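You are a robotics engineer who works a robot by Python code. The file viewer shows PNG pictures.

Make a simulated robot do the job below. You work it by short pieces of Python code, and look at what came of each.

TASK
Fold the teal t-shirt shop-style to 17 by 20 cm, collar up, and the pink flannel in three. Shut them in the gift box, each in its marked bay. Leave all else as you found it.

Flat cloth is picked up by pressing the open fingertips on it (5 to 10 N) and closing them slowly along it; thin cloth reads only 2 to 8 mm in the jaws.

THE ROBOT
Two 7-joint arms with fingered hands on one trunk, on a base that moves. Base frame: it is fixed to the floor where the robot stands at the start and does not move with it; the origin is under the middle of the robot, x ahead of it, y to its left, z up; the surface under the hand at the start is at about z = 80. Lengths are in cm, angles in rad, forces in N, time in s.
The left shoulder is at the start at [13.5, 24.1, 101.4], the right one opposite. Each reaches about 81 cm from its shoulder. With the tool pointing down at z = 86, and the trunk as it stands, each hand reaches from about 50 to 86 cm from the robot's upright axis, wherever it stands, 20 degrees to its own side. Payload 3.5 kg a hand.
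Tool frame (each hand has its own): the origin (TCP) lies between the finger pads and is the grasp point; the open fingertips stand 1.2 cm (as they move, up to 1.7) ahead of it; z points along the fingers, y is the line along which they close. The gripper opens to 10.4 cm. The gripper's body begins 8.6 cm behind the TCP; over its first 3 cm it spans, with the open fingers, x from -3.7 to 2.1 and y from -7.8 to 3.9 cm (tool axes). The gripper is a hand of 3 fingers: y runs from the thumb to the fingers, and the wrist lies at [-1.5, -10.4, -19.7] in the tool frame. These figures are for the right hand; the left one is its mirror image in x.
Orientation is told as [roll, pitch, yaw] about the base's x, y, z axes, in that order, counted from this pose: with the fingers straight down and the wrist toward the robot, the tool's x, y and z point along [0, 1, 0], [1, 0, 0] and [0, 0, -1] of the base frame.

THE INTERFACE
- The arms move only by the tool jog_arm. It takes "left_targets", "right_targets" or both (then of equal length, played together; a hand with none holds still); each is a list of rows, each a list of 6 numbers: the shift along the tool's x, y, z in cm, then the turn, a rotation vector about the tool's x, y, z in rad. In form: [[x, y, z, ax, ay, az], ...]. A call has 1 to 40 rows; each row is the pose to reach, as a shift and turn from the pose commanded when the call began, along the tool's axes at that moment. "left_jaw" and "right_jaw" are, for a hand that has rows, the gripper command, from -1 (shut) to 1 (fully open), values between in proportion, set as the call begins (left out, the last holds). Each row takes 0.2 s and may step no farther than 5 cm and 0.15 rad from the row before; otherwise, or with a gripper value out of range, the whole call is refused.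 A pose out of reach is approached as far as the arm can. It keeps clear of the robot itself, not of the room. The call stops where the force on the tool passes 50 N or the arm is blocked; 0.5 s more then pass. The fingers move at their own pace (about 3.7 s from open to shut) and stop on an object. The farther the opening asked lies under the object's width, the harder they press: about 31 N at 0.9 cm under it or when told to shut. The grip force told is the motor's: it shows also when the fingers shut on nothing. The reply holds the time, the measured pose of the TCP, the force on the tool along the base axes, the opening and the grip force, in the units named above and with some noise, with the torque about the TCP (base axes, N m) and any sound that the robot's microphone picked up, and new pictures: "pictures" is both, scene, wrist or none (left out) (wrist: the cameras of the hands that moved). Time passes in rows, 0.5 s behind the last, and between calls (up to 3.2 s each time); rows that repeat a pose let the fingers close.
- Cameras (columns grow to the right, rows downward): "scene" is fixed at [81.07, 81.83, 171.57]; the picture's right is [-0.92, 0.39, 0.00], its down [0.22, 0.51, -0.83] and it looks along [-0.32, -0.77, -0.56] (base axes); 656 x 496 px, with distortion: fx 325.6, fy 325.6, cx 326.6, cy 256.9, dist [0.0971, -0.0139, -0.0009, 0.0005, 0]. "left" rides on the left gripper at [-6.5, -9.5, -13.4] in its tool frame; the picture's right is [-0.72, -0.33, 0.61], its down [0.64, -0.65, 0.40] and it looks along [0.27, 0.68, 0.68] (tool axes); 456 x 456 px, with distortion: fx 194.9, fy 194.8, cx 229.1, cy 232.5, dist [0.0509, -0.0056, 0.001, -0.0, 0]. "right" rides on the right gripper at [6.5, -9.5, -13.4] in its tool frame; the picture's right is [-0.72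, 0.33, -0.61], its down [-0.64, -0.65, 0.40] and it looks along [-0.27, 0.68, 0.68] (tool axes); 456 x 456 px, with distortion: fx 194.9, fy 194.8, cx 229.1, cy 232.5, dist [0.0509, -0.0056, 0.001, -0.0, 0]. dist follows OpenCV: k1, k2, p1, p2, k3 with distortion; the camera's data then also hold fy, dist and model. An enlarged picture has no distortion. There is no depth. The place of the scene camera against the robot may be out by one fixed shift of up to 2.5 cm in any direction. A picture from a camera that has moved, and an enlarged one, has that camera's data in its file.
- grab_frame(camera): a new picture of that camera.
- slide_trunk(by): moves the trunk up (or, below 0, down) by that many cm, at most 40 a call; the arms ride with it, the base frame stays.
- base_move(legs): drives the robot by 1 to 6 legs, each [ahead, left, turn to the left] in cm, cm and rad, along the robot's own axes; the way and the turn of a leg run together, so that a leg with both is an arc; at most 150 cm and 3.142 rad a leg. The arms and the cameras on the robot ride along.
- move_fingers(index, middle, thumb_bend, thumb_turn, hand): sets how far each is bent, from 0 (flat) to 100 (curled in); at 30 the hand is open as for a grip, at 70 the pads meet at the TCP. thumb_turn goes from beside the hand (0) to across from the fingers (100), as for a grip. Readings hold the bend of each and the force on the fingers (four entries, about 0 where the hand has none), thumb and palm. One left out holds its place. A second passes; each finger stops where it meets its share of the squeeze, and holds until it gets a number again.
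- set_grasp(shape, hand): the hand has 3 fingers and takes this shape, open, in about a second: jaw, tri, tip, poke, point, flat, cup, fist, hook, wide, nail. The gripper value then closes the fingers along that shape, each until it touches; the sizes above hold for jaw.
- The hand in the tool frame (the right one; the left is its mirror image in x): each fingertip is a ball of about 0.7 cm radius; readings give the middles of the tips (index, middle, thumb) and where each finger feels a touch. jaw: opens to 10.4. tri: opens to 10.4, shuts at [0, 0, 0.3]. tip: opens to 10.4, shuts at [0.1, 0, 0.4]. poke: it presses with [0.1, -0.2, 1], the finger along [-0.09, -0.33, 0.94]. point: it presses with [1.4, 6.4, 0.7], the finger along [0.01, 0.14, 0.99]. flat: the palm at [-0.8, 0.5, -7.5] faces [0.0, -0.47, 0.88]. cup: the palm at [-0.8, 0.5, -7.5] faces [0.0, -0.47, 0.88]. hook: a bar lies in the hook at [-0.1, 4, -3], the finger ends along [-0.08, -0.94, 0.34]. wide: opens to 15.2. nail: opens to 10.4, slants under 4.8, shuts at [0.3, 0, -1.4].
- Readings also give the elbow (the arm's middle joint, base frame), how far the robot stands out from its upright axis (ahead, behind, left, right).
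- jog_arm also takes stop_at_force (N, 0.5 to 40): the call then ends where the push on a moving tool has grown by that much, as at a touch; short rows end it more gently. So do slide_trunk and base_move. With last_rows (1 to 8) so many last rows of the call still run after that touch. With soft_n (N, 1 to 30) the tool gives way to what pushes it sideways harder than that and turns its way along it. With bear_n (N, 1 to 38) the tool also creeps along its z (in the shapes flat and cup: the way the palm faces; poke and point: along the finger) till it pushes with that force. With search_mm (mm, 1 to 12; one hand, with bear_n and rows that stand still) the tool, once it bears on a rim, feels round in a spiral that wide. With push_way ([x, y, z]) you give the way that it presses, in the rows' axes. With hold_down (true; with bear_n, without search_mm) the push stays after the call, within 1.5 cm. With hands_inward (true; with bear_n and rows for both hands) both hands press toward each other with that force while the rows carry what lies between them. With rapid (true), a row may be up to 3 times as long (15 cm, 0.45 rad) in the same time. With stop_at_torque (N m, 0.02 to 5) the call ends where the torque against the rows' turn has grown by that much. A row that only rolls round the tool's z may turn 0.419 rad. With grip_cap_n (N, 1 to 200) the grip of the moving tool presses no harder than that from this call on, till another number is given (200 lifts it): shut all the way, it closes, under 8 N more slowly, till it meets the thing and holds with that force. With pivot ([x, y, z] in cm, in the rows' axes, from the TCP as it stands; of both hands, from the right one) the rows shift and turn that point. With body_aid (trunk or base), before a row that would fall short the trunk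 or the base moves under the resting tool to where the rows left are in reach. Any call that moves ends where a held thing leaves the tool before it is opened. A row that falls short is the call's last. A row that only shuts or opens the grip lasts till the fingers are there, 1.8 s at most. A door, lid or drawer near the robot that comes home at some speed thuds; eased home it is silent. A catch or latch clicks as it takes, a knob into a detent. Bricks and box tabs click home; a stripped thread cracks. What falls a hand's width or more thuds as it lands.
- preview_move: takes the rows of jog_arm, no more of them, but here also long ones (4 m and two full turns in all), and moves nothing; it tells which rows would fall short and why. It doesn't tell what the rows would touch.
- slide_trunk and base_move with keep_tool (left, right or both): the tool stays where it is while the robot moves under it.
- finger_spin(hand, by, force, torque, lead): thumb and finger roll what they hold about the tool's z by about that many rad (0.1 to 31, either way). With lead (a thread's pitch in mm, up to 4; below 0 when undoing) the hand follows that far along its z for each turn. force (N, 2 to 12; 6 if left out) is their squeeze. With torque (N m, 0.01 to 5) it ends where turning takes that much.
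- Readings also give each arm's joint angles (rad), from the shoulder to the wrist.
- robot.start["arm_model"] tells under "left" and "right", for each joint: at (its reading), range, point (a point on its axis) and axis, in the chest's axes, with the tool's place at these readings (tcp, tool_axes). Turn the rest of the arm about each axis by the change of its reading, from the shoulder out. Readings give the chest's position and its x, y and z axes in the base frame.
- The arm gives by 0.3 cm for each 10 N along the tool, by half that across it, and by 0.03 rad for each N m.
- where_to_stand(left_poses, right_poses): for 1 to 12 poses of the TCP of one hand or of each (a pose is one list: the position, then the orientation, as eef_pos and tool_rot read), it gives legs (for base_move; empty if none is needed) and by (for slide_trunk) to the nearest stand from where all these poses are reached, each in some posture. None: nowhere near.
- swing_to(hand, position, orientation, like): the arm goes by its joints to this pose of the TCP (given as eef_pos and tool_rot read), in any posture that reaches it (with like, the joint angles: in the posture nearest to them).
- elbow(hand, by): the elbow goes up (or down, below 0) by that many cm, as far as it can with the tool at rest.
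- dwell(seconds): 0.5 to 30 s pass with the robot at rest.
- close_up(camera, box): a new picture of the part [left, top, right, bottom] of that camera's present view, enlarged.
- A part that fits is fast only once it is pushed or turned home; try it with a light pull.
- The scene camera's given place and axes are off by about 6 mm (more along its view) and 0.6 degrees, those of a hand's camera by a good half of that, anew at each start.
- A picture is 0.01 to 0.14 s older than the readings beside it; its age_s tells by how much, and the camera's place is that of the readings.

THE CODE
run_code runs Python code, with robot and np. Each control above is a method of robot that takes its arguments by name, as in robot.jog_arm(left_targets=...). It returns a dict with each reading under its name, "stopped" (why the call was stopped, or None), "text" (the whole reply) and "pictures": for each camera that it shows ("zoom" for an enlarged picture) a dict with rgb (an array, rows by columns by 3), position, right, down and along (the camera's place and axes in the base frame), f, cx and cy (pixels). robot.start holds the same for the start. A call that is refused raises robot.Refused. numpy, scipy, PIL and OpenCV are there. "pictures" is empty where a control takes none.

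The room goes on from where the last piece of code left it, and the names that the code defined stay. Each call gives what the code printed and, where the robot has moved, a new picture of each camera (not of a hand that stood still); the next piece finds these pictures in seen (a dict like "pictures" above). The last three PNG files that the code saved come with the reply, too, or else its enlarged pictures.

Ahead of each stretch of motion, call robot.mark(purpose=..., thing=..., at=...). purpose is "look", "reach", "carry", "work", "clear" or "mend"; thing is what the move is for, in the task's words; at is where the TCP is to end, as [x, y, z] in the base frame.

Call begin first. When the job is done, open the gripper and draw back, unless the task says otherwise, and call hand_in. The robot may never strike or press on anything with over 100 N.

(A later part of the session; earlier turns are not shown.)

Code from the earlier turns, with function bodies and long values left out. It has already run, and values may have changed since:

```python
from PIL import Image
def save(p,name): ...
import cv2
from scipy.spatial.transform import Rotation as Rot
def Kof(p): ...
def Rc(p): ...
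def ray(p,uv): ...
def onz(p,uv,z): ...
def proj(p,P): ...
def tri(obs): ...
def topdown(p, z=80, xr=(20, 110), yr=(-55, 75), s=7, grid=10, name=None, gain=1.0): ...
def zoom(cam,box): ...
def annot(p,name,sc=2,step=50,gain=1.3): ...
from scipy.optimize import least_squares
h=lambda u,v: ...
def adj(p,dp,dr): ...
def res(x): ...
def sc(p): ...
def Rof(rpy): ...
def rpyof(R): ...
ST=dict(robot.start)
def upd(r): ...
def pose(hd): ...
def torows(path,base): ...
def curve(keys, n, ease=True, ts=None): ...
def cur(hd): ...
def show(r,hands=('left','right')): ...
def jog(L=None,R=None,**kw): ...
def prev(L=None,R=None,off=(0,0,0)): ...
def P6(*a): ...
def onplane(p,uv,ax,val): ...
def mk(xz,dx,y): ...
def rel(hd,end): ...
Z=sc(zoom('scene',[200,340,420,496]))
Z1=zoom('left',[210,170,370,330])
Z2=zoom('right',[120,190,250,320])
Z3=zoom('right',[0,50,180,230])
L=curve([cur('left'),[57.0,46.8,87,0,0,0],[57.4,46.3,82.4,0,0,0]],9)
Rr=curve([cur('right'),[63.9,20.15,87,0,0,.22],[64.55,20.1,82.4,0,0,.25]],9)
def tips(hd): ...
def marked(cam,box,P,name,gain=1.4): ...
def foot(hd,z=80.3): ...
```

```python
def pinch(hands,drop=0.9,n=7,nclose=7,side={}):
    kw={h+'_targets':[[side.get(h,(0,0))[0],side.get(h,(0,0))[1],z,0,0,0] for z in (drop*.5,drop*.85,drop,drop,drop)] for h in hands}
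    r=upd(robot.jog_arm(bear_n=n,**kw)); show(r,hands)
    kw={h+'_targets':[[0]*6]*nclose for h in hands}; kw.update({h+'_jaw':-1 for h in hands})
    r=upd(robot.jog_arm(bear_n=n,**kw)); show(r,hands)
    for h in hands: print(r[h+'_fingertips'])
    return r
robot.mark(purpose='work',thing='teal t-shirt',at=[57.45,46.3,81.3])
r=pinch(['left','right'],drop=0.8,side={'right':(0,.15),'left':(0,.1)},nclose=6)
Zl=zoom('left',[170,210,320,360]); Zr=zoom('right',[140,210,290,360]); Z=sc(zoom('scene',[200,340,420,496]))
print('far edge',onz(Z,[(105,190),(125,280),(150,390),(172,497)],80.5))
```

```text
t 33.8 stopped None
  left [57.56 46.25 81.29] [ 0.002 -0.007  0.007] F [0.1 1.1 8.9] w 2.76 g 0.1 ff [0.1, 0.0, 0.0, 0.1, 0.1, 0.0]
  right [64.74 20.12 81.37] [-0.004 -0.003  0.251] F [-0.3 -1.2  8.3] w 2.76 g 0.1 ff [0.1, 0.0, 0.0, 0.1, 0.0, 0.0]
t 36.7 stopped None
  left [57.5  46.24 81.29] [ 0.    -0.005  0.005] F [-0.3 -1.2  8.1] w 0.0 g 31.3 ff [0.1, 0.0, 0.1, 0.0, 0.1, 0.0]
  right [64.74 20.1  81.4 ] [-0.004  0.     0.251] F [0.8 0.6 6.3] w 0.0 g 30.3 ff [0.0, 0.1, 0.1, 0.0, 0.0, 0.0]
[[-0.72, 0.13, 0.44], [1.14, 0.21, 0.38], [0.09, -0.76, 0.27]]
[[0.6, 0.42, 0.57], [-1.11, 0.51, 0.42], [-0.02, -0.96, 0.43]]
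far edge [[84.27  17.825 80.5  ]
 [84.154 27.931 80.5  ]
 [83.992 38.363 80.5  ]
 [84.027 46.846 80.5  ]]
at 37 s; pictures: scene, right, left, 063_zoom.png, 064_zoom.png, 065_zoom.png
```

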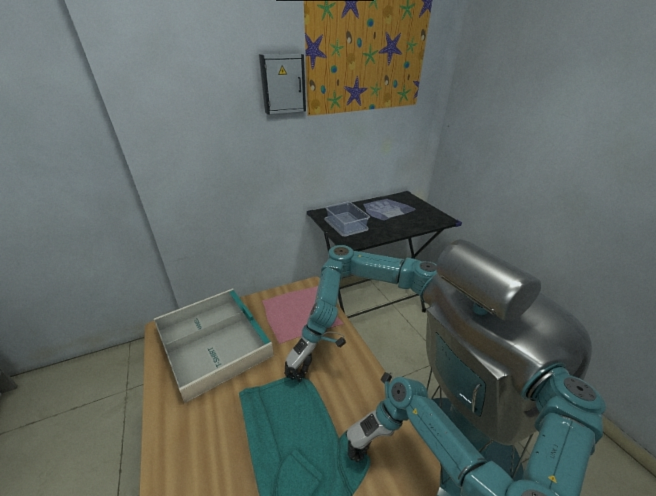

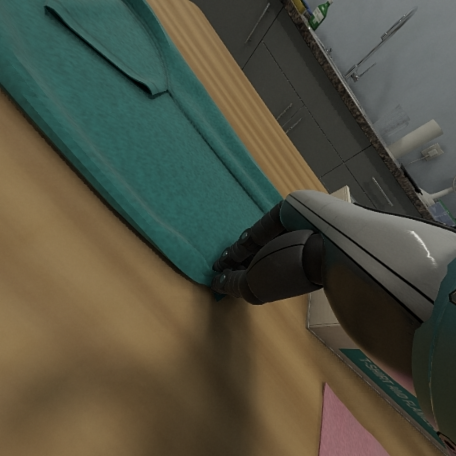

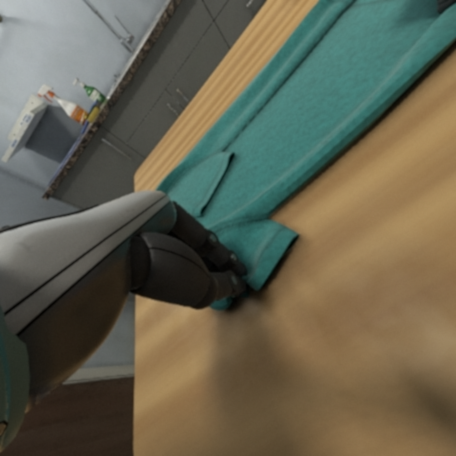

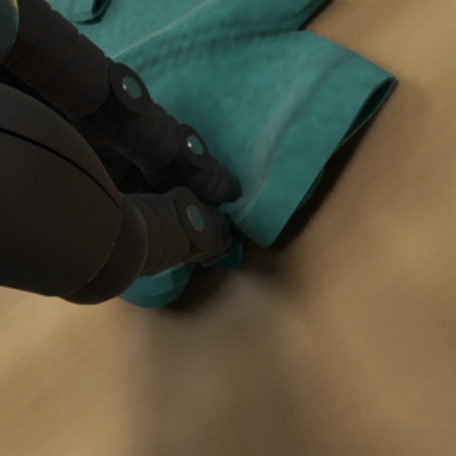

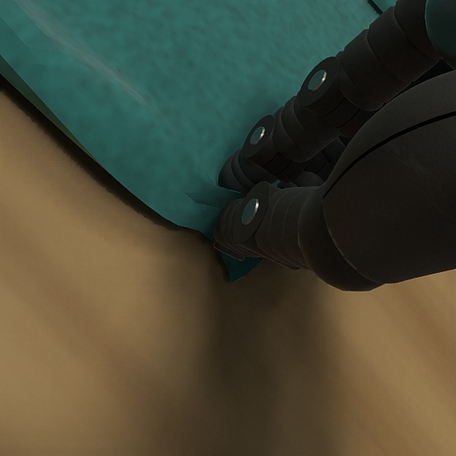

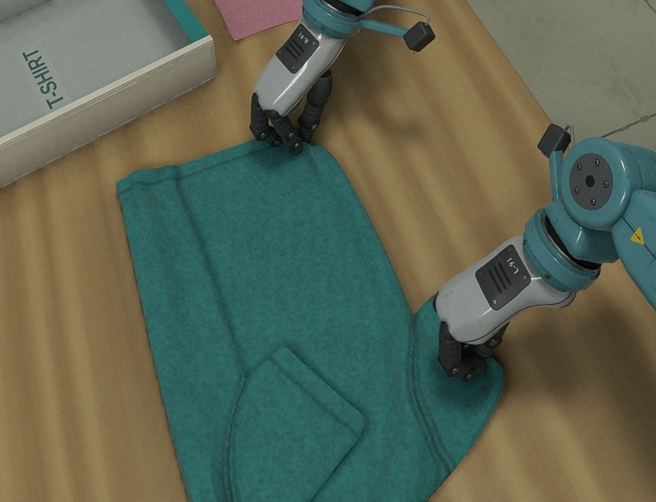

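```python
print('far edge',onz(Z,[(117,183),(140,290),(165,400),(188,497)],80.5))
ts=[0,1,2.2,3.4,4.2]
L=curve([cur('left'),[58.6,46.3,85,0,0,0],[66,46.5,88.8,0,0,0],[73,46.7,86.6,0,0,0],[75.8,46.8,83.4,0,0,0]],18,ts=ts)
Rr=curve([cur('right'),[64.8,20.1,82.7,0,0,.22],[66.2,20.05,84.2,0,0,.1],[67.9,20.0,84.0,0,0,-.05],[68.6,20.0,83.1,0,0,-.1]],18,ts=ts)
robot.mark(purpose='work',thing='teal t-shirt',at=[75.8,46.8,83.4])
r=jog(L,Rr)
Zl=zoom('left',[170,130,400,360]); Zr=zoom('right',[60,130,290,360]); Z=sc(zoom('scene',[200,340,420,496]))
```

```text
far edge [[83.006 17.499 80.5  ]
 [83.052 29.414 80.5  ]
 [82.985 39.637 80.5  ]
 [82.866 47.33  80.5  ]]
t 40.8 stopped None
  left [75.79 46.82 83.  ] [ 0.003  0.002 -0.003] F [ 0.2 -0.4  0.3] w 0.0 g 30.9 ff [0.0, 0.0, 0.0, 0.0, 0.0, 0.0]
  right [68.54 19.96 82.62] [ 0.002  0.    -0.098] F [0.2 0.1 0.4] w 0.0 g 31.2 ff [0.0, 0.0, 0.1, 0.0, 0.0, 0.1]
at 41 s; pictures: scene, right, left, 068_zoom.png, 069_zoom.png, 070_zoom.png
```

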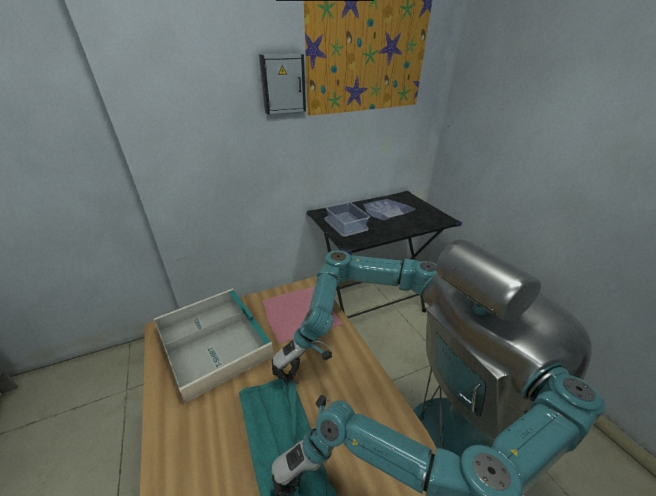

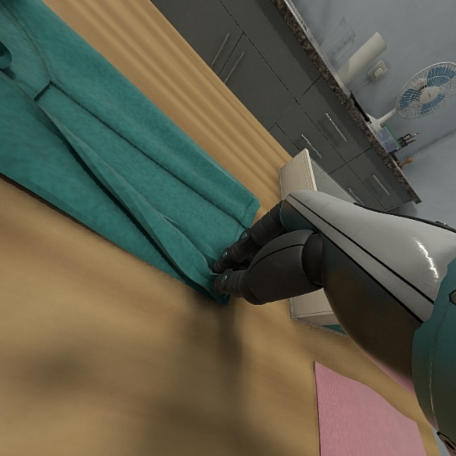

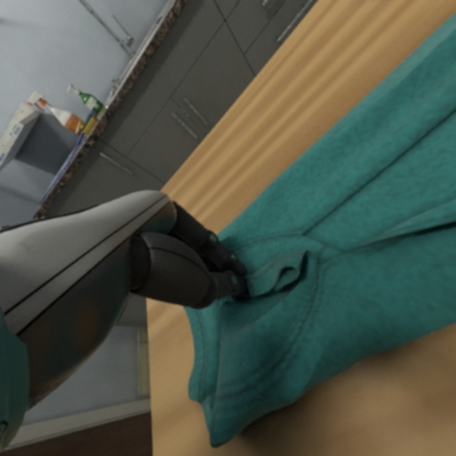

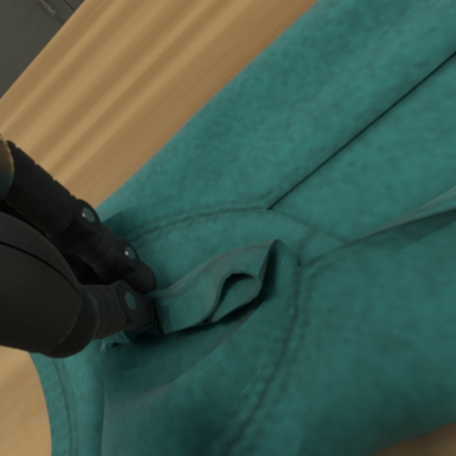

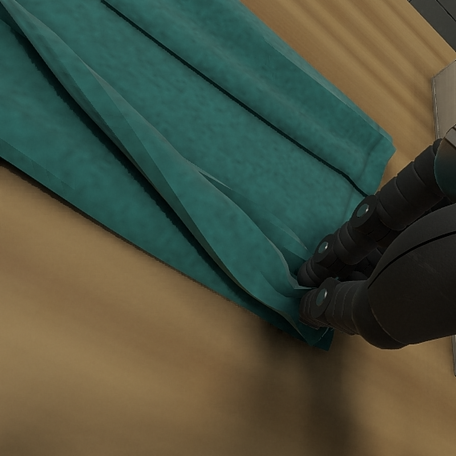

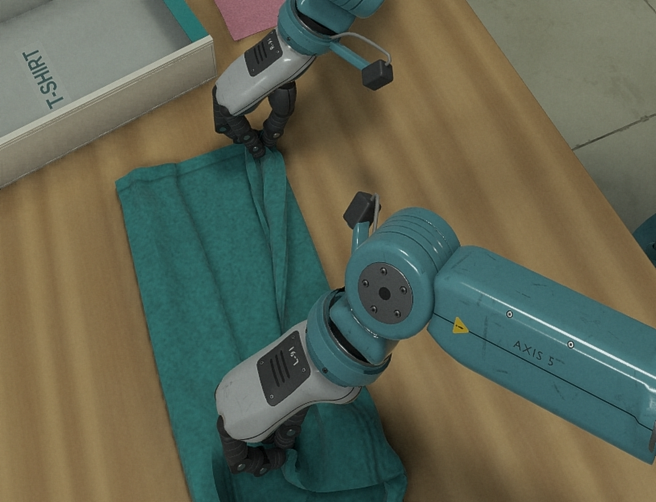

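```python
print('scene near',onz(Z,[(283,155),(300,215),(322,275),(372,395),(385,435),(406,470)],81.0))
print('scene far',onz(Z,[(117,183),(140,290),(165,400),(188,497)],80.5))
print('right near',onz(Zr,[(0,157),(100,222),(200,278),(260,313),(328,348)],80.4))
print('left near',onz(seen['left'],[(215,446),(260,420),(330,378),(400,346),(455,322)],80.5))
a=topdown(Z,z=80.6,xr=(55,95),yr=(12,64),s=10,grid=5,gain=1.4)
b=topdown(seen['right'],z=80.6,xr=(55,95),yr=(12,64),s=10,grid=5,gain=1.4)
c=topdown(seen['left'],z=80.6,xr=(55,95),yr=(12,64),s=10,grid=5,gain=1.1)
Image.fromarray(np.hstack([a,b,c])).save('td.png')
```

```text
scene near [[66.497 21.251 81.   ]
 [67.053 28.315 81.   ]
 [67.122 34.828 81.   ]
 [66.773 46.215 81.   ]
 [66.947 49.435 81.   ]
 [66.384 52.392 81.   ]]
scene far [[83.006 17.499 80.5  ]
 [83.052 29.414 80.5  ]
 [82.985 39.637 80.5  ]
 [82.866 47.33  80.5  ]]
right near [[66.863 32.328 80.4  ]
 [66.679 28.553 80.4  ]
 [66.792 24.267 80.4  ]
 [66.816 21.223 80.4  ]
 [67.047 17.338 80.4  ]]
left near [[66.801 55.126 80.5  ]
 [66.834 50.728 80.5  ]
 [67.012 44.934 80.5  ]
 [66.895 40.58  80.5  ]
 [66.821 37.833 80.5  ]]
at 41 s; pictures: td.png
```

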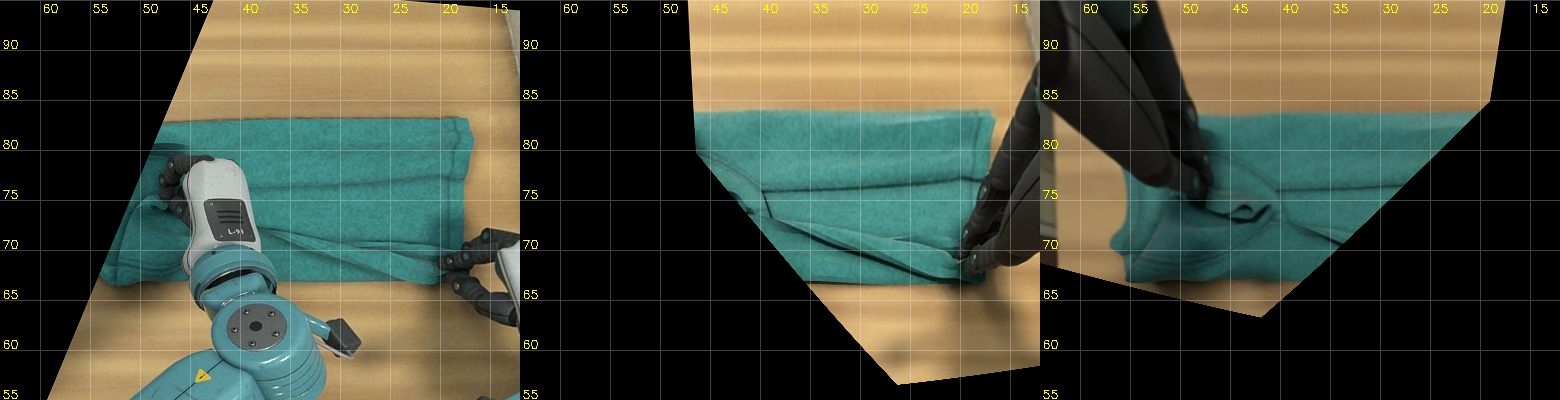

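```python
robot.mark(purpose='clear',thing='teal t-shirt',at=[68,60,97])
def rel2(hd,d,dz,end,n1=8,n2=12,mid=None):
    c=cur(hd); d=np.array(d,float)
    k1=c+np.r_[d*.45,dz,0,0,0]; k2=c+np.r_[d,dz,0,0,0]; k3=c+np.r_[d*1.2,3,0,0,0]
    a=curve([c,k1,k2],n1,ease=False)
    b=curve([k2,k3]+([mid] if mid is not None else [])+[end],n2)
    return a+b
L=rel2('left',(5.5,0),-.2,[68,60,97,0,0,-.6]); Rr=rel2('right',(5.0,0),-.2,[60,26,96,0,0,.35])
p=prev(L,Rr)
if 'every row' in p['text']:
    r=jog(L,Rr,left_jaw=-.35,right_jaw=-.35)
    Z=sc(zoom('scene',[200,340,420,496]))
    a=topdown(Z,z=80.6,xr=(55,95),yr=(12,64),s=10,grid=5,gain=1.4)
    b=topdown(zoom('right',[0,50,300,350]),z=80.6,xr=(55,95),yr=(12,64),s=10,grid=5,gain=1.4)
    c=topdown(zoom('left',[156,60,456,360]),z=80.6,xr=(55,95),yr=(12,64),s=10,grid=5,gain=1.1)
    Image.fromarray(np.hstack([a,b,c])).save('td.png'); save(Z,'z.png')
```

```text
every row is in reach
left fingertips at the last pose, as now bent (base frame): [[67.8, 59.3, 96.6], [68.8, 60.9, 96.6], [67.5, 60.5, 96.7]]
right fingertips at the last pose, as now bent (base frame): [[60.1, 26.7, 95.6], [60.9, 25.1, 95.7], [59.4, 25.5, 95.6]]
t 45.3 stopped None
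  left [68.   60.   97.02] [ 0.    -0.002 -0.602] F [ 0.7 -0.3  0.5] w 3.39 g 0.1 ff [0.0, 0.0, 0.1, 0.0, 0.1, 0.0]
  right [60.03 26.05 96.05] [0.    0.002 0.347] F [ 0.6 -0.4 -0.3] w 3.39 g 0.0 ff [0.0, 0.0, 0.0, 0.0, 0.0, 0.0]
at 45 s; pictures: scene, right, left, td.png, z.png
```

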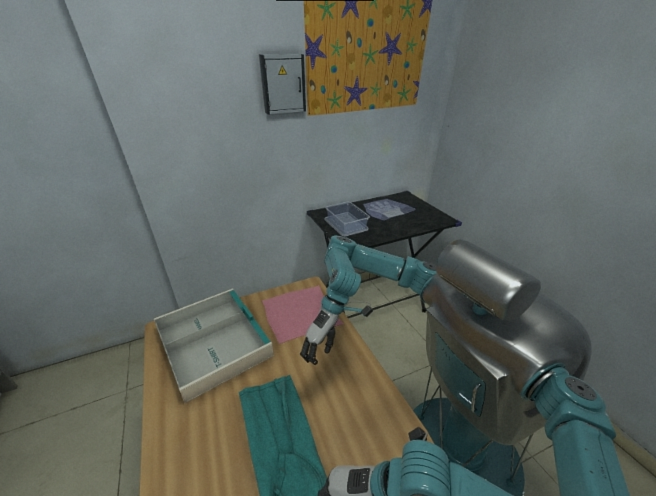

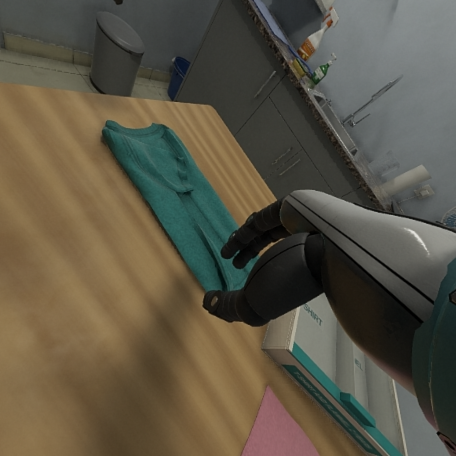

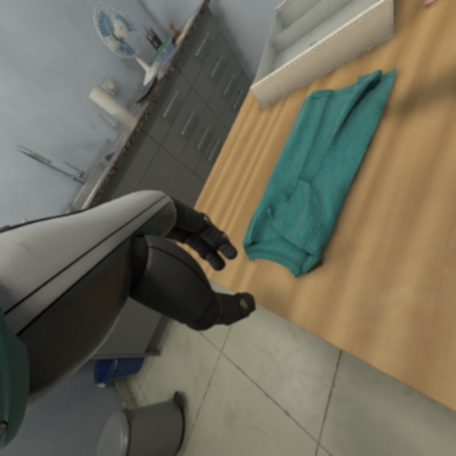

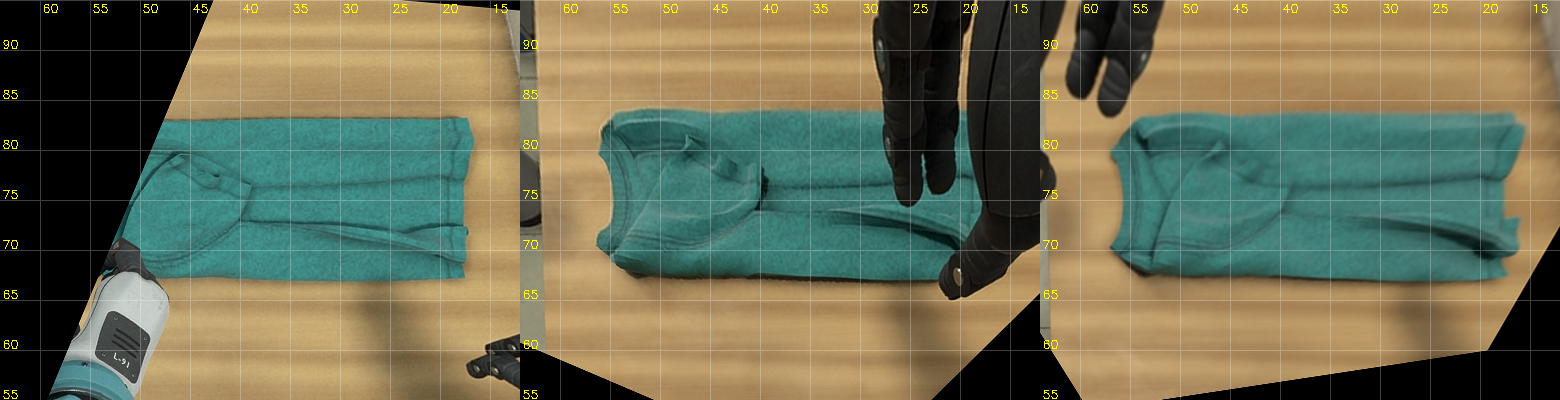

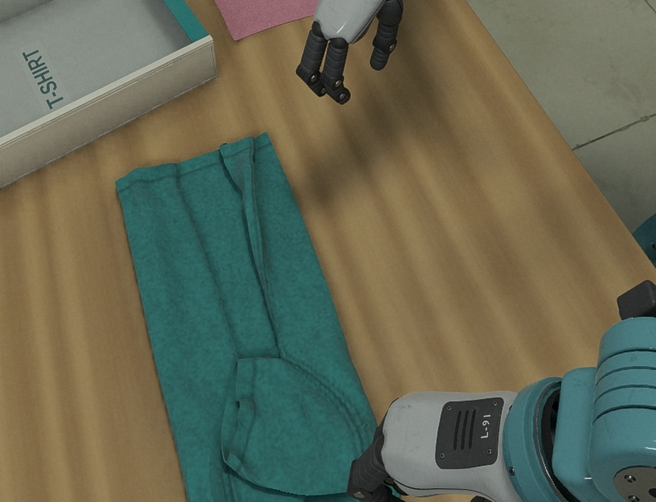

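```python
Z1=zoom('left',[295,50,415,170]); Z2=zoom('left',[235,180,345,290]); Z3=zoom('scene',[232,368,312,428]); Z4=zoom('right',[90,105,200,215])
im=np.vstack([np.hstack([Z1['rgb'],Z2['rgb']]),np.hstack([cv2.resize(Z3['rgb'][:456,100:556],(456,456)),Z4['rgb']])])
Image.fromarray(np.clip(im*1.25,0,255).astype(np.uint8)).save('m.png')
```

```text
at 45 s; pictures: m.png
```

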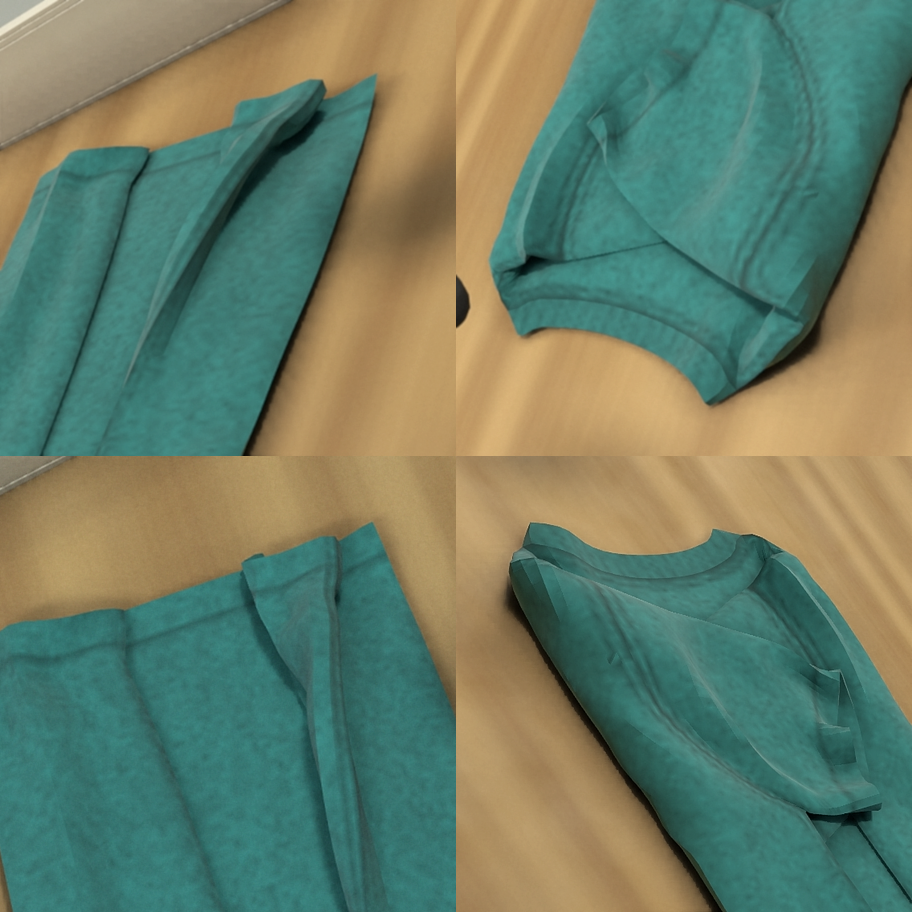

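```python
Z3c=sc(Z3)
s3=lambda u,v:(u+100,v-456)
print('curl tip',tri([(Z1,(323,83)),(Z3c,s3(334,537))]))
print('tab',tri([(Z1,(238,102)),(Z3c,s3(243,559))]))
print('near corner',tri([(Z1,(376,74)),(Z3c,s3(372,522))]))
print('flap1 corner',tri([(Z1,(149,149)),(Z3c,s3(125,610))]))
a=lambda u,v:(u-456,v); b=lambda u,v:(u-456,v-456)
print('neck near',tri([(Z2,a(710,404)),(Z4,b(530,523))]))
print('neck far',tri([(Z2,a(523,334)),(Z4,b(714,529))]))
print('sh near',tri([(Z2,a(808,322)),(Z4,b(511,558))]))
print('sh far',tri([(Z2,a(492,268)),(Z4,b(768,540))]))
print('sleeve tip',tri([(Z2,a(589,120)),(Z4,b(838,670))]))
print('cross',tri([(Z2,a(665,243)),(Z4,b(690,620))]))
topdown(Z2,z=80.8,xr=(62,88),yr=(36,62),s=25,grid=2,name='td.png',gain=1.2)

# own arm model, to judge stands
AM=robot.start['arm_model']
def fk(hd,q):
    m=AM[hd];R=np.eye(3);t=np.zeros(3);pts=[]
    for i in range(7):
        ax=np.array(m['axis'][i]);ax=ax/np.linalg.norm(ax);p=np.array(m['point'][i])
        pts.append(R@p+t)
        Ri=Rot.from_rotvec(ax*(q[i]-m['at'][i])).as_matrix()
        t=R@(p-Ri@p)+t;R=R@Ri
    return R@np.array(m['tcp'])+t,R@np.array(m['tool_axes']).T,np.array(pts)
def chest(b=None):
    if b is None: return np.array(ST['chest position']),np.array(ST['chest axes']).T
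    Rz=Rot.from_euler('z',b[2]).as_matrix()
    return np.array([b[0],b[1],0])+Rz@np.array([11.6,0,102.05]),Rz@np.array(robot.start['chest axes']).T
def ik(hd,p,R,q0,b=None):
    c,C=chest(b);pl=C.T@(np.array(p)-c);Rl=C.T@R;rg=np.array(AM[hd]['range'])
    def f(q):
        a,A,_=fk(hd,q);return np.r_[a-pl,20*Rot.from_matrix(A@Rl.T).as_rotvec(),.15*(q-q0)]
    s=least_squares(f,np.clip(q0,rg[:,0]+.06,rg[:,1]-.06),bounds=(rg[:,0]+.05,rg[:,1]-.05))
    pts=fk(hd,s.x)[2]@C.T+c
    return s.x,np.linalg.norm(s.fun[:6]),pts
def chain(hd,keys,b=None,q=None,verbose=True):
    q=np.array(ST[hd+'_joint angles']) if q is None else q;out=[]
    for k in keys:
        q,e,pts=ik(hd,k[:3],Rof(k[3:]),q,b);out.append(e)
        if verbose: print(hd,np.round(k,2),'err %.2f'%e,np.round(q,2),'elbow',np.round(pts[3]),'wrist',np.round(pts[5]))
    return out
c,C=chest();print(C@fk('left',ST['left_joint angles'])[0]+c,ST['left_eef_pos'])
for b in [(12,40,-.3),(13,35,0),(10,45,-.5)]:
    print(b)
    chain('left',[[81,52,81.5,0,0,-1.4],[81,37,87,0,0,-1.4],[81,23,83,0,0,-1.4]],b)
    chain('right',[[69,52,81.5,0,0,1.2],[69,37,87,0,0,1.2],[69,23,83,0,0,1.2]],b)
```

```text
curl tip (array([68.902, 18.578, 81.898]), [0.00948190541555627, 0.00948190541555195])
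tab (array([72.36 , 18.361, 82.166]), [0.013455964793769579, 0.013455964793775615])
near corner (array([67.209, 17.804, 80.971]), [0.0049831432164817715, 0.004983143216490463])
flap1 corner (array([76.909, 17.94 , 80.961]), [0.008634206782475956, 0.008634206782494342])
neck near (array([70.671, 56.86 , 79.977]), [0.2035991024873837, 0.20359910248739513])
neck far (array([80.282, 56.809, 79.807]), [0.14247453230453194, 0.14247453230452978])
sh near (array([67.468, 53.253, 82.056]), [0.17457124324732723, 0.1745712432473376])
sh far (array([81.753, 54.641, 81.561]), [0.17033956032470693, 0.17033956032469477])
sleeve tip (array([79.885, 46.505, 81.882]), [0.03777222445112202, 0.03777222445112776])
cross (array([74.744, 51.112, 80.434]), [0.17145126641952083, 0.17145126641951036])
[68.003 60.067 97.017] [68.0, 60.0, 97.02]
(12, 40, -0.3)
left [81.  52.  81.5  0.   0.  -1.4] err 0.00 [ 1.7   1.   -1.27  1.35  1.9  -1.22 -0.83] elbow [57. 76. 99.] wrist [ 81.  63. 101.]
left [81.  37.  87.   0.   0.  -1.4] err 0.00 [ 1.86  0.66 -1.32  1.26  1.79 -1.21 -0.54] elbow [ 61.  67. 101.] wrist [ 81.  48. 107.]
left [81.  23.  83.   0.   0.  -1.4] err 0.00 [ 1.84  0.23 -1.38  0.88  1.73 -1.1  -0.53] elbow [ 62.  54. 100.] wrist [ 81.  34. 103.]
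right [69.  52.  81.5  0.   0.   1.2] err 1.95 [ 1.87 -0.35 -1.57  0.97  1.67 -0.86 -0.22] elbow [ 48.  17. 101.] wrist [ 65.  40. 101.]
right [69.  37.  87.   0.   0.   1.2] err 0.00 [ 1.96  0.01 -1.48  1.21  1.8  -1.06 -0.33] elbow [ 47.   7. 104.] wrist [ 67.  27. 107.]
right [69.  23.  83.   0.   0.   1.2] err 0.00 [ 1.86  0.35 -1.46  1.35  1.84 -1.1  -0.57] elbow [ 44.  -3. 100.] wrist [ 67.  13. 103.]
(13, 35, 0)
left [81.  52.  81.5  0.   0.  -1.4] err 0.00 [ 1.75  0.49 -1.23  0.94  1.84 -1.35 -1.02] elbow [54. 71. 98.] wrist [ 81.  63. 101.]
left [81.  37.  87.   0.   0.  -1.4] err 0.00 [ 1.88  0.16 -1.26  0.8   1.8  -1.31 -0.8 ] elbow [ 57.  61. 102.] wrist [ 81.  48. 107.]
left [81.  23.  83.   0.   0.  -1.4] err 1.11 [ 1.89 -0.35 -1.28  0.2   1.79 -1.17 -0.94] elbow [ 54.  46. 102.] wrist [ 79.  34. 103.]
right [69.  52.  81.5  0.   0.   1.2] err 0.00 [ 1.82 -0.06 -1.47  1.24  1.39 -1.01  0.11] elbow [56. 16. 99.] wrist [ 67.  42. 101.]
right [69.  37.  87.   0.   0.   1.2] err 0.00 [ 1.87  0.4  -1.37  1.66  1.53 -1.12  0.06] elbow [ 55.   2. 101.] wrist [ 67.  27. 107.]
right [69.  23.  83.   0.   0.   1.2] err 0.00 [ 1.75  0.8  -1.33  1.82  1.64 -1.09 -0.23] elbow [49. -9. 99.] wrist [ 67.  13. 103.]
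(10, 45, -0.5)
left [81.  52.  81.5  0.   0.  -1.4] err 0.00 [ 1.72  1.24 -1.34  1.44  1.95 -1.15 -0.8 ] elbow [ 57.  78. 100.] wrist [ 81.  63. 101.]
left [81.  37.  87.   0.   0.  -1.4] err 0.00 [ 1.9   0.88 -1.39  1.33  1.81 -1.17 -0.48] elbow [ 62.  68. 102.] wrist [ 81.  48. 107.]
left [81.  23.  83.   0.   0.  -1.4] err 0.00 [ 1.86  0.46 -1.44  0.96  1.75 -1.06 -0.46] elbow [ 63.  55. 101.] wrist [ 81.  34. 103.]
right [69.  52.  81.5  0.   0.   1.2] err 6.31 [ 1.83 -0.35 -1.57  1.05  1.69 -0.74 -0.35] elbow [ 41.  16. 100.] wrist [60. 36. 99.]
right [69.  37.  87.   0.   0.   1.2] err 0.31 [ 2.01 -0.35 -1.56  0.64  2.1  -1.14 -0.78] elbow [ 40.  16. 105.] wrist [ 66.  27. 107.]
right [69.  23.  83.   0.   0.   1.2] err 0.00 [ 1.92 -0.09 -1.55  0.69  2.11 -1.22 -1.01] elbow [ 39.   8. 102.] wrist [ 67.  13. 103.]
at 45 s; pictures: td.png
```

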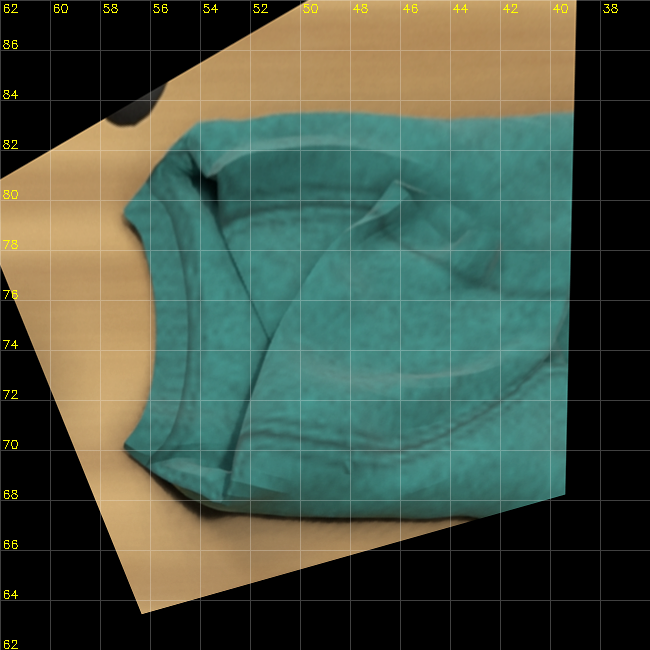

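```python
KL=[[78,56,92,0,0,-1.2],[80.3,53.2,81.5,0,0,-1.45],[80.3,37,89,0,0,-1.45],[80.3,22,84,0,0,-1.4],[80.3,16,83,0,0,-1.3]]
KR=[[68.3,22,82.2,0,0,1.2],[76,22,82.5,0,0,1.2],[70,53,81.5,0,0,1.3],[70,37,89,0,0,1.3],[70,22,84,0,0,1.3],[70,16,83,0,0,1.3]]
def margin(hd,keys,b):
    # wrist distance from shoulder and least joint margin
    q=np.array(ST[hd+'_joint angles']);rg=np.array(AM[hd]['range']);o=[]
    for k in keys:
        q,e,pts=ik(hd,k[:3],Rof(k[3:]),q,b);o.append((round(e,1),round(float(np.linalg.norm(pts[5]-pts[1])),1),round(float(np.min(np.minimum(q-rg[:,0],rg[:,1]-q))),2)))
    return o
for b in [(12,37,-.15),(12,37,-.25),(12,34,-.1),(12,40,-.25),(13.5,36,-.18),(11,35,-.2)]:
    print(b); print('  L',margin('left',KL,b)); print('  R',margin('right',KR,b))
print(robot.where_to_stand(left_poses=KL[1:],right_poses=KR[2:])['text'])
```

```text
(12, 37, -0.15)
  L [(np.float64(0.0), 48.4, 0.64), (np.float64(0.0), 51.8, 0.68), (np.float64(0.0), 53.3, 0.7), (np.float64(0.0), 57.4, 0.33), (np.float64(0.9), 58.3, 0.07)]
  R [(np.float64(0.0), 44.2, 0.86), (np.float64(0.0), 51.9, 0.77), (np.float64(0.5), 55.7, 0.05), (np.float64(0.0), 49.9, 0.55), (np.float64(0.0), 47.0, 0.9), (np.float64(0.0), 47.3, 0.85)]
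(12, 37, -0.25)
  L [(np.float64(0.0), 46.7, 0.64), (np.float64(0.0), 50.0, 0.72), (np.float64(0.0), 50.9, 0.73), (np.float64(0.0), 54.8, 0.61), (np.float64(0.0), 56.8, 0.39)]
  R [(np.float64(0.0), 46.8, 0.8), (np.float64(0.0), 54.5, 0.55), (np.float64(3.5), 54.4, 0.05), (np.float64(0.0), 52.6, 0.36), (np.float64(0.0), 49.6, 0.75), (np.float64(0.0), 49.8, 0.81)]
(12, 34, -0.1)
  L [(np.float64(0.0), 49.8, 0.6), (np.float64(0.0), 53.2, 0.63), (np.float64(0.0), 54.0, 0.66), (np.float64(0.0), 57.5, 0.32), (np.float64(0.7), 58.3, 0.06)]
  R [(np.float64(0.0), 43.0, 0.83), (np.float64(0.0), 50.7, 0.81), (np.float64(0.8), 55.7, 0.05), (np.float64(0.0), 49.5, 0.56), (np.float64(0.0), 45.8, 0.94), (np.float64(0.0), 45.8, 0.9)]
(12, 40, -0.25)
  L [(np.float64(0.0), 46.2, 0.67), (np.float64(0.0), 49.6, 0.75), (np.float64(0.0), 51.6, 0.74), (np.float64(0.0), 56.2, 0.49), (np.float64(0.1), 58.3, 0.14)]
  R [(np.float64(0.0), 46.8, 0.81), (np.float64(0.0), 54.5, 0.6), (np.float64(1.8), 55.0, 0.05), (np.float64(0.0), 51.8, 0.45), (np.float64(0.0), 49.6, 0.81), (np.float64(0.0), 50.2, 0.79)]
(13.5, 36, -0.18)
  L [(np.float64(0.0), 46.6, 0.64), (np.float64(0.0), 49.9, 0.71), (np.float64(0.0), 50.9, 0.73), (np.float64(0.0), 54.8, 0.53), (np.float64(0.0), 56.9, 0.31)]
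  R [(np.float64(0.0), 43.5, 0.86), (np.float64(0.0), 51.2, 0.74), (np.float64(1.4), 54.7, 0.05), (np.float64(0.0), 49.6, 0.5), (np.float64(0.0), 46.3, 0.9), (np.float64(0.0), 46.4, 0.87)]
(11, 35, -0.2)
  L [(np.float64(0.0), 48.9, 0.61), (np.float64(0.0), 52.1, 0.66), (np.float64(0.0), 52.7, 0.68), (np.float64(0.0), 56.1, 0.52), (np.float64(0.0), 58.0, 0.26)]
  R [(np.float64(0.0), 46.6, 0.82), (np.float64(0.0), 54.3, 0.58), (np.float64(3.6), 54.9, 0.05), (np.float64(0.0), 52.8, 0.37), (np.float64(0.0), 49.4, 0.77), (np.float64(0.0), 49.3, 0.84)]
legs: None
by: None
at 45 s; pictures: scene
```

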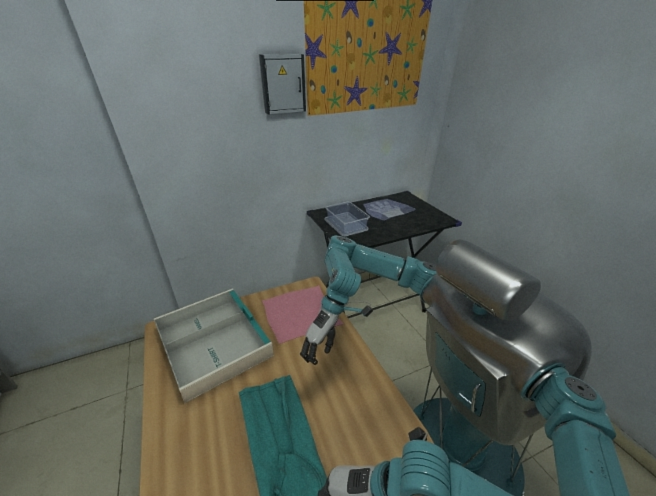

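```python
def asif(keys,b):
    bx,by,bh=ST['robot x, y, heading']
    Rz=Rot.from_euler('z',bh-b[2]).as_matrix()
    return [(np.array([bx,by,0])+Rz@(np.array(k[:3],float)-[b[0],b[1],0]),Rz@Rof(k[3:])) for k in keys]
KL=[[78,56,92,0,0,-1.2],[80.3,53.2,81.5,0,0,-1.45],[80.3,37,89,0,-.1,-1.45],[80.3,22,84,0,-.2,-1.4],[80.3,16,83,0,-.2,-1.3]]
KR=[[68,48,90,0,0,1.2],[70,53,81.5,0,0,1.2],[70,37,89,0,0,1.3],[70,22,84,0,0,1.3],[70,16,83,0,0,1.3]]
for b in [(13,41,-.15),(13,40,-.05)]:
    print(b); print('  L',margin('left',KL,b)); print('  R',margin('right',KR,b))
    prev(asif(KL,b),asif(KR,b))
```

```text
(13, 41, -0.15)
  L [(np.float64(0.0), 47.0, 0.68), (np.float64(0.0), 50.6, 0.74), (np.float64(0.0), 52.5, 0.8), (np.float64(0.0), 56.1, 0.4), (np.float64(0.0), 58.1, 0.12)]
  R [(np.float64(0.0), 49.1, 0.39), (np.float64(0.0), 52.6, 0.21), (np.float64(0.0), 47.9, 0.66), (np.float64(0.0), 46.1, 0.73), (np.float64(0.0), 46.9, 0.69)]
every row is in reach
left fingertips at the last pose, as now bent (base frame): [[74.0, 21.5, 83.0], [75.5, 22.2, 83.0], [72.5, 26.2, 82.2]]
right fingertips at the last pose, as now bent (base frame): [[63.0, 24.8, 82.6], [64.7, 24.6, 82.6], [63.0, 19.8, 82.7]]
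(13, 40, -0.05)
  L [(np.float64(0.0), 49.1, 0.67), (np.float64(0.0), 52.8, 0.7), (np.float64(0.0), 54.8, 0.6), (np.float64(0.1), 58.3, 0.07), (np.float64(1.6), 58.0, 0.05)]
  R [(np.float64(0.0), 46.9, 0.54), (np.float64(0.0), 50.4, 0.37), (np.float64(0.0), 45.4, 0.79), (np.float64(0.0), 43.6, 0.77), (np.float64(0.0), 44.5, 0.74)]
left hand would fall short: row 4, 5 (row 4: the arm is stretched; short by 0.9 cm and 0.0 rad; the last pose is in reach with the trunk moved by -10.0 cm; with body_aid the robot looks for a place from which the rows are in reach)
left fingertips at the last pose, as now bent (base frame): [[71.9, 15.5, 83.0], [73.6, 16.1, 83.0], [70.9, 20.3, 82.2]]
right fingertips at the last pose, as now bent (base frame): [[61.3, 19.8, 82.6], [63.0, 19.5, 82.6], [60.9, 14.9, 82.7]]
at 45 s; pictures: scene
```

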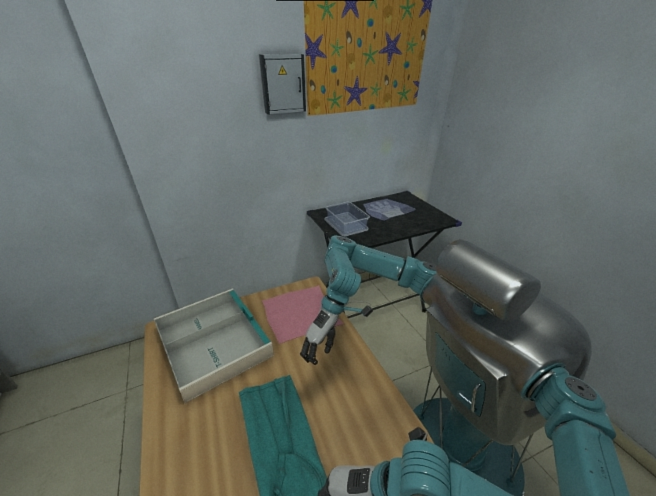

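```python
Z=sc(zoom('scene',[400,290,540,460]))
S=sc(seen['scene'])
for uv in [(478,385),(473,415),(440,340),(440,385),(485,375),(485,428)]:
    print(uv,[np.round(onplane(S,[uv],1,y)[0],1) for y in (30,38,44,48)])
```

```text
(478, 385) [array([-6. , 30. , 52.6]), array([ 7.1, 38. , 70.3]), array([17. , 44. , 83.5]), array([23.5, 48. , 92.4])]
(473, 415) [array([-10.2,  30. ,  29.2]), array([ 3.6, 38. , 50.4]), array([13.9, 44. , 66.3]), array([20.7, 48. , 76.9])]
(440, 340) [array([20.4, 30. , 89.4]), array([ 29.6,  38. , 101.6]), array([ 36.4,  44. , 110.7]), array([ 41. ,  48. , 116.8])]
(440, 385) [array([14.8, 30. , 63.4]), array([24.8, 38. , 79.4]), array([32.3, 44. , 91.5]), array([37.3, 48. , 99.5])]
(485, 375) [array([-7.8, 30. , 58. ]), array([ 5.6, 38. , 74.8]), array([15.6, 44. , 87.5]), array([22.3, 48. , 95.9])]
(485, 428) [array([-22.7,  30. ,  10.8]), array([-7. , 38. , 34.8]), array([ 4.7, 44. , 52.7]), array([12.5, 48. , 64.7])]
at 45 s; pictures: 087_zoom.png
```

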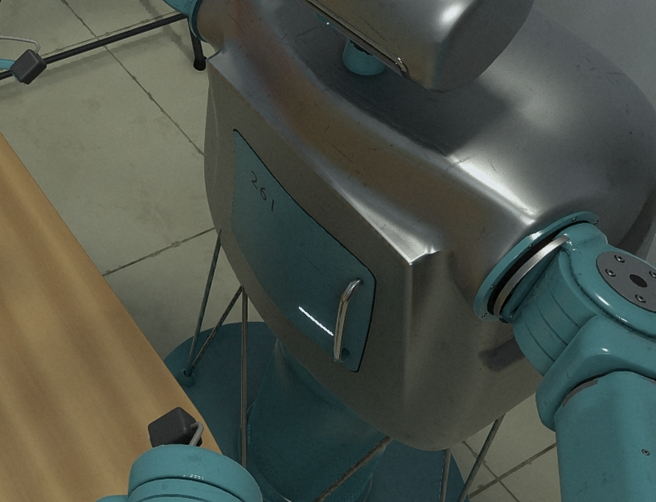

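```python
def leg_to(x,y,h):
    bx,by,bh=ST['robot x, y, heading'];d=np.array([x-bx,y-by]);c,s=np.cos(bh),np.sin(bh)
    d=np.array([[c,s],[-s,c]])@d;th=h-bh
    V=np.eye(2) if abs(th)<1e-4 else np.array([[np.sin(th),-(1-np.cos(th))],[1-np.cos(th),np.sin(th)]])/th
    v=np.linalg.solve(V,d);return [float(v[0]),float(v[1]),float(th)]
robot.mark(purpose='reach',thing='teal t-shirt',at=[67,18,96])
r=upd(robot.base_move(legs=[leg_to(13,40.5,-.17)])); show(r); print(r['robot x, y, heading'])
```

```text
t 46.7 stopped None
  left [80.98 50.15 96.96] [ 0.     0.    -0.785] F [ 0.3 -0.1 -0.4] w 3.39 g 0.0 ff [0.0, 0.1, 0.0, 0.1, 0.0, 0.1]
  right [66.92 18.23 96.02] [0.    0.003 0.162] F [0.1 0.1 0.1] w 3.39 g 0.1 ff [0.1, 0.0, 0.1, 0.1, 0.1, 0.0]
[12.79, 40.49, -0.175]
at 47 s; pictures: scene, right, left
```

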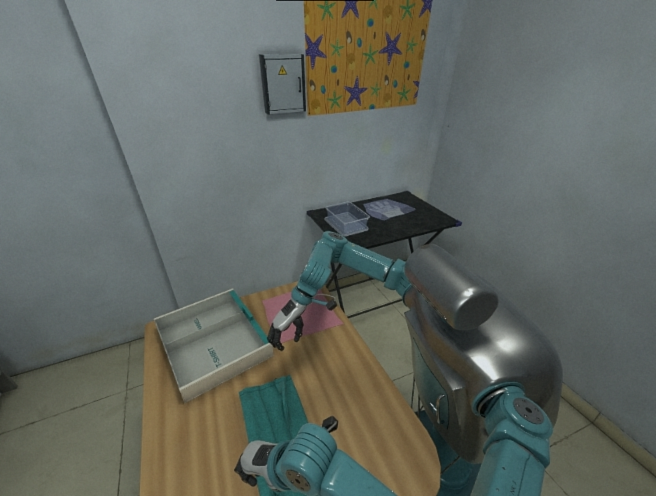

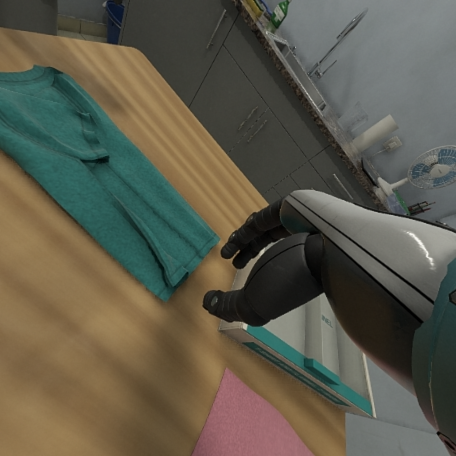

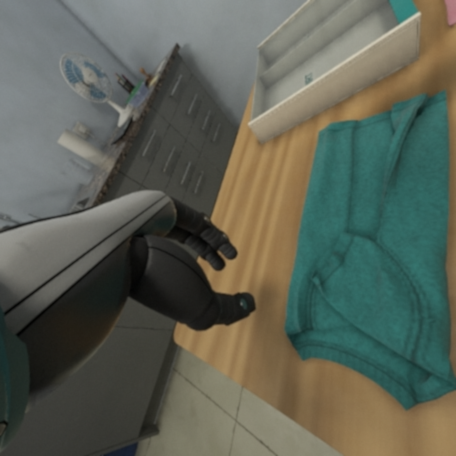

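```python
c=cur('right')
a=curve([c,[67.8,21.5,86,0,0,1.1],[68.3,22,82.3,0,0,1.25]],11)
b=curve([[68.3,22,82.3,0,0,1.25],[72,22,82.2,0,0,1.25],[76.3,22,82.35,0,0,1.25]],8,ease=False)
d=curve([[76.3,22,82.35,0,0,1.25],[77,22.5,84.5,0,0,1.25],[73,30,90,0,0,1.25]],6)
Rr=a+b+d
p=prev(None,Rr)
if 'every row' in p['text']:
    robot.mark(purpose='work',thing='teal t-shirt',at=[76.3,22,82.35])
    r=jog(None,Rr,stop_at_force=None) if False else jog(None,Rr)
    Zl=zoom('left',[256,60,456,260]); Z=sc(zoom('scene',[220,350,340,440]))
```

```text
every row is in reach
right fingertips at the last pose, as now bent (base frame): [[73.2, 32.5, 89.6], [74.8, 32.0, 89.6], [72.2, 27.7, 89.7]]
t 52.2 stopped None
  right [72.98 29.99 90.06] [0.    0.    1.248] F [ 0.7 -0.4 -0.1] w 3.39 g 0.1 ff [0.0, 0.0, 0.1, 0.0, 0.0, 0.0]
at 52 s; pictures: scene, right, 092_zoom.png, 093_zoom.png
```

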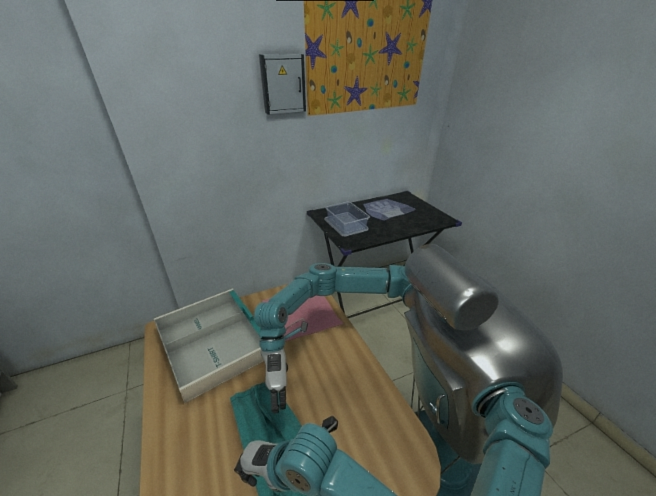

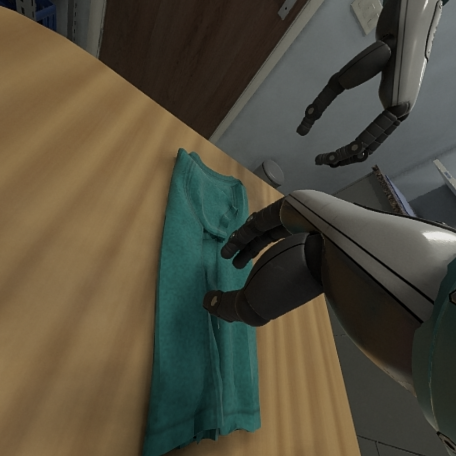

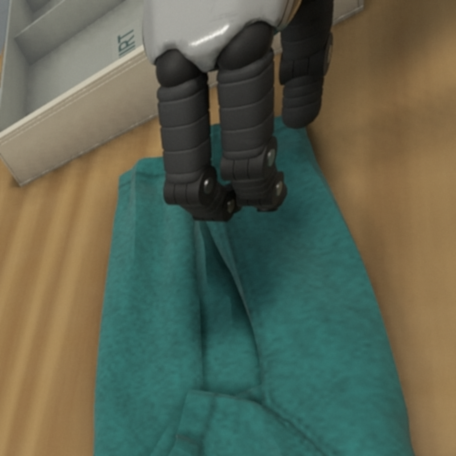

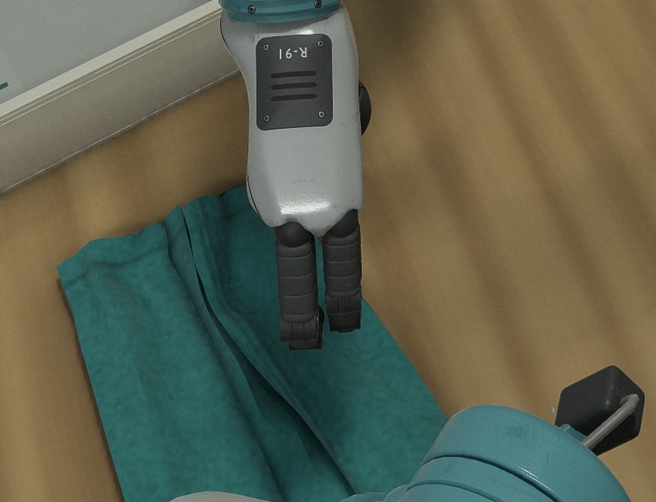

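```python
Zr=zoom('right',[46,136,366,456]); Zl=robot.grab_frame(camera='left')['pictures']['left']
a=topdown(Z,z=80.6,xr=(60,92),yr=(12,62),s=12,grid=5,gain=1.4)
b=topdown(Zr,z=80.6,xr=(60,92),yr=(12,62),s=12,grid=5,gain=1.4)
c=topdown(Zl,z=80.6,xr=(60,92),yr=(12,62),s=12,grid=5,gain=1.1)
Image.fromarray(np.vstack([a,b,c])).save('td.png')
Zr2=zoom('right',[130,316,270,456]); save(Zr2,'r.png')
```

```text
at 52 s; pictures: td.png, r.png
```

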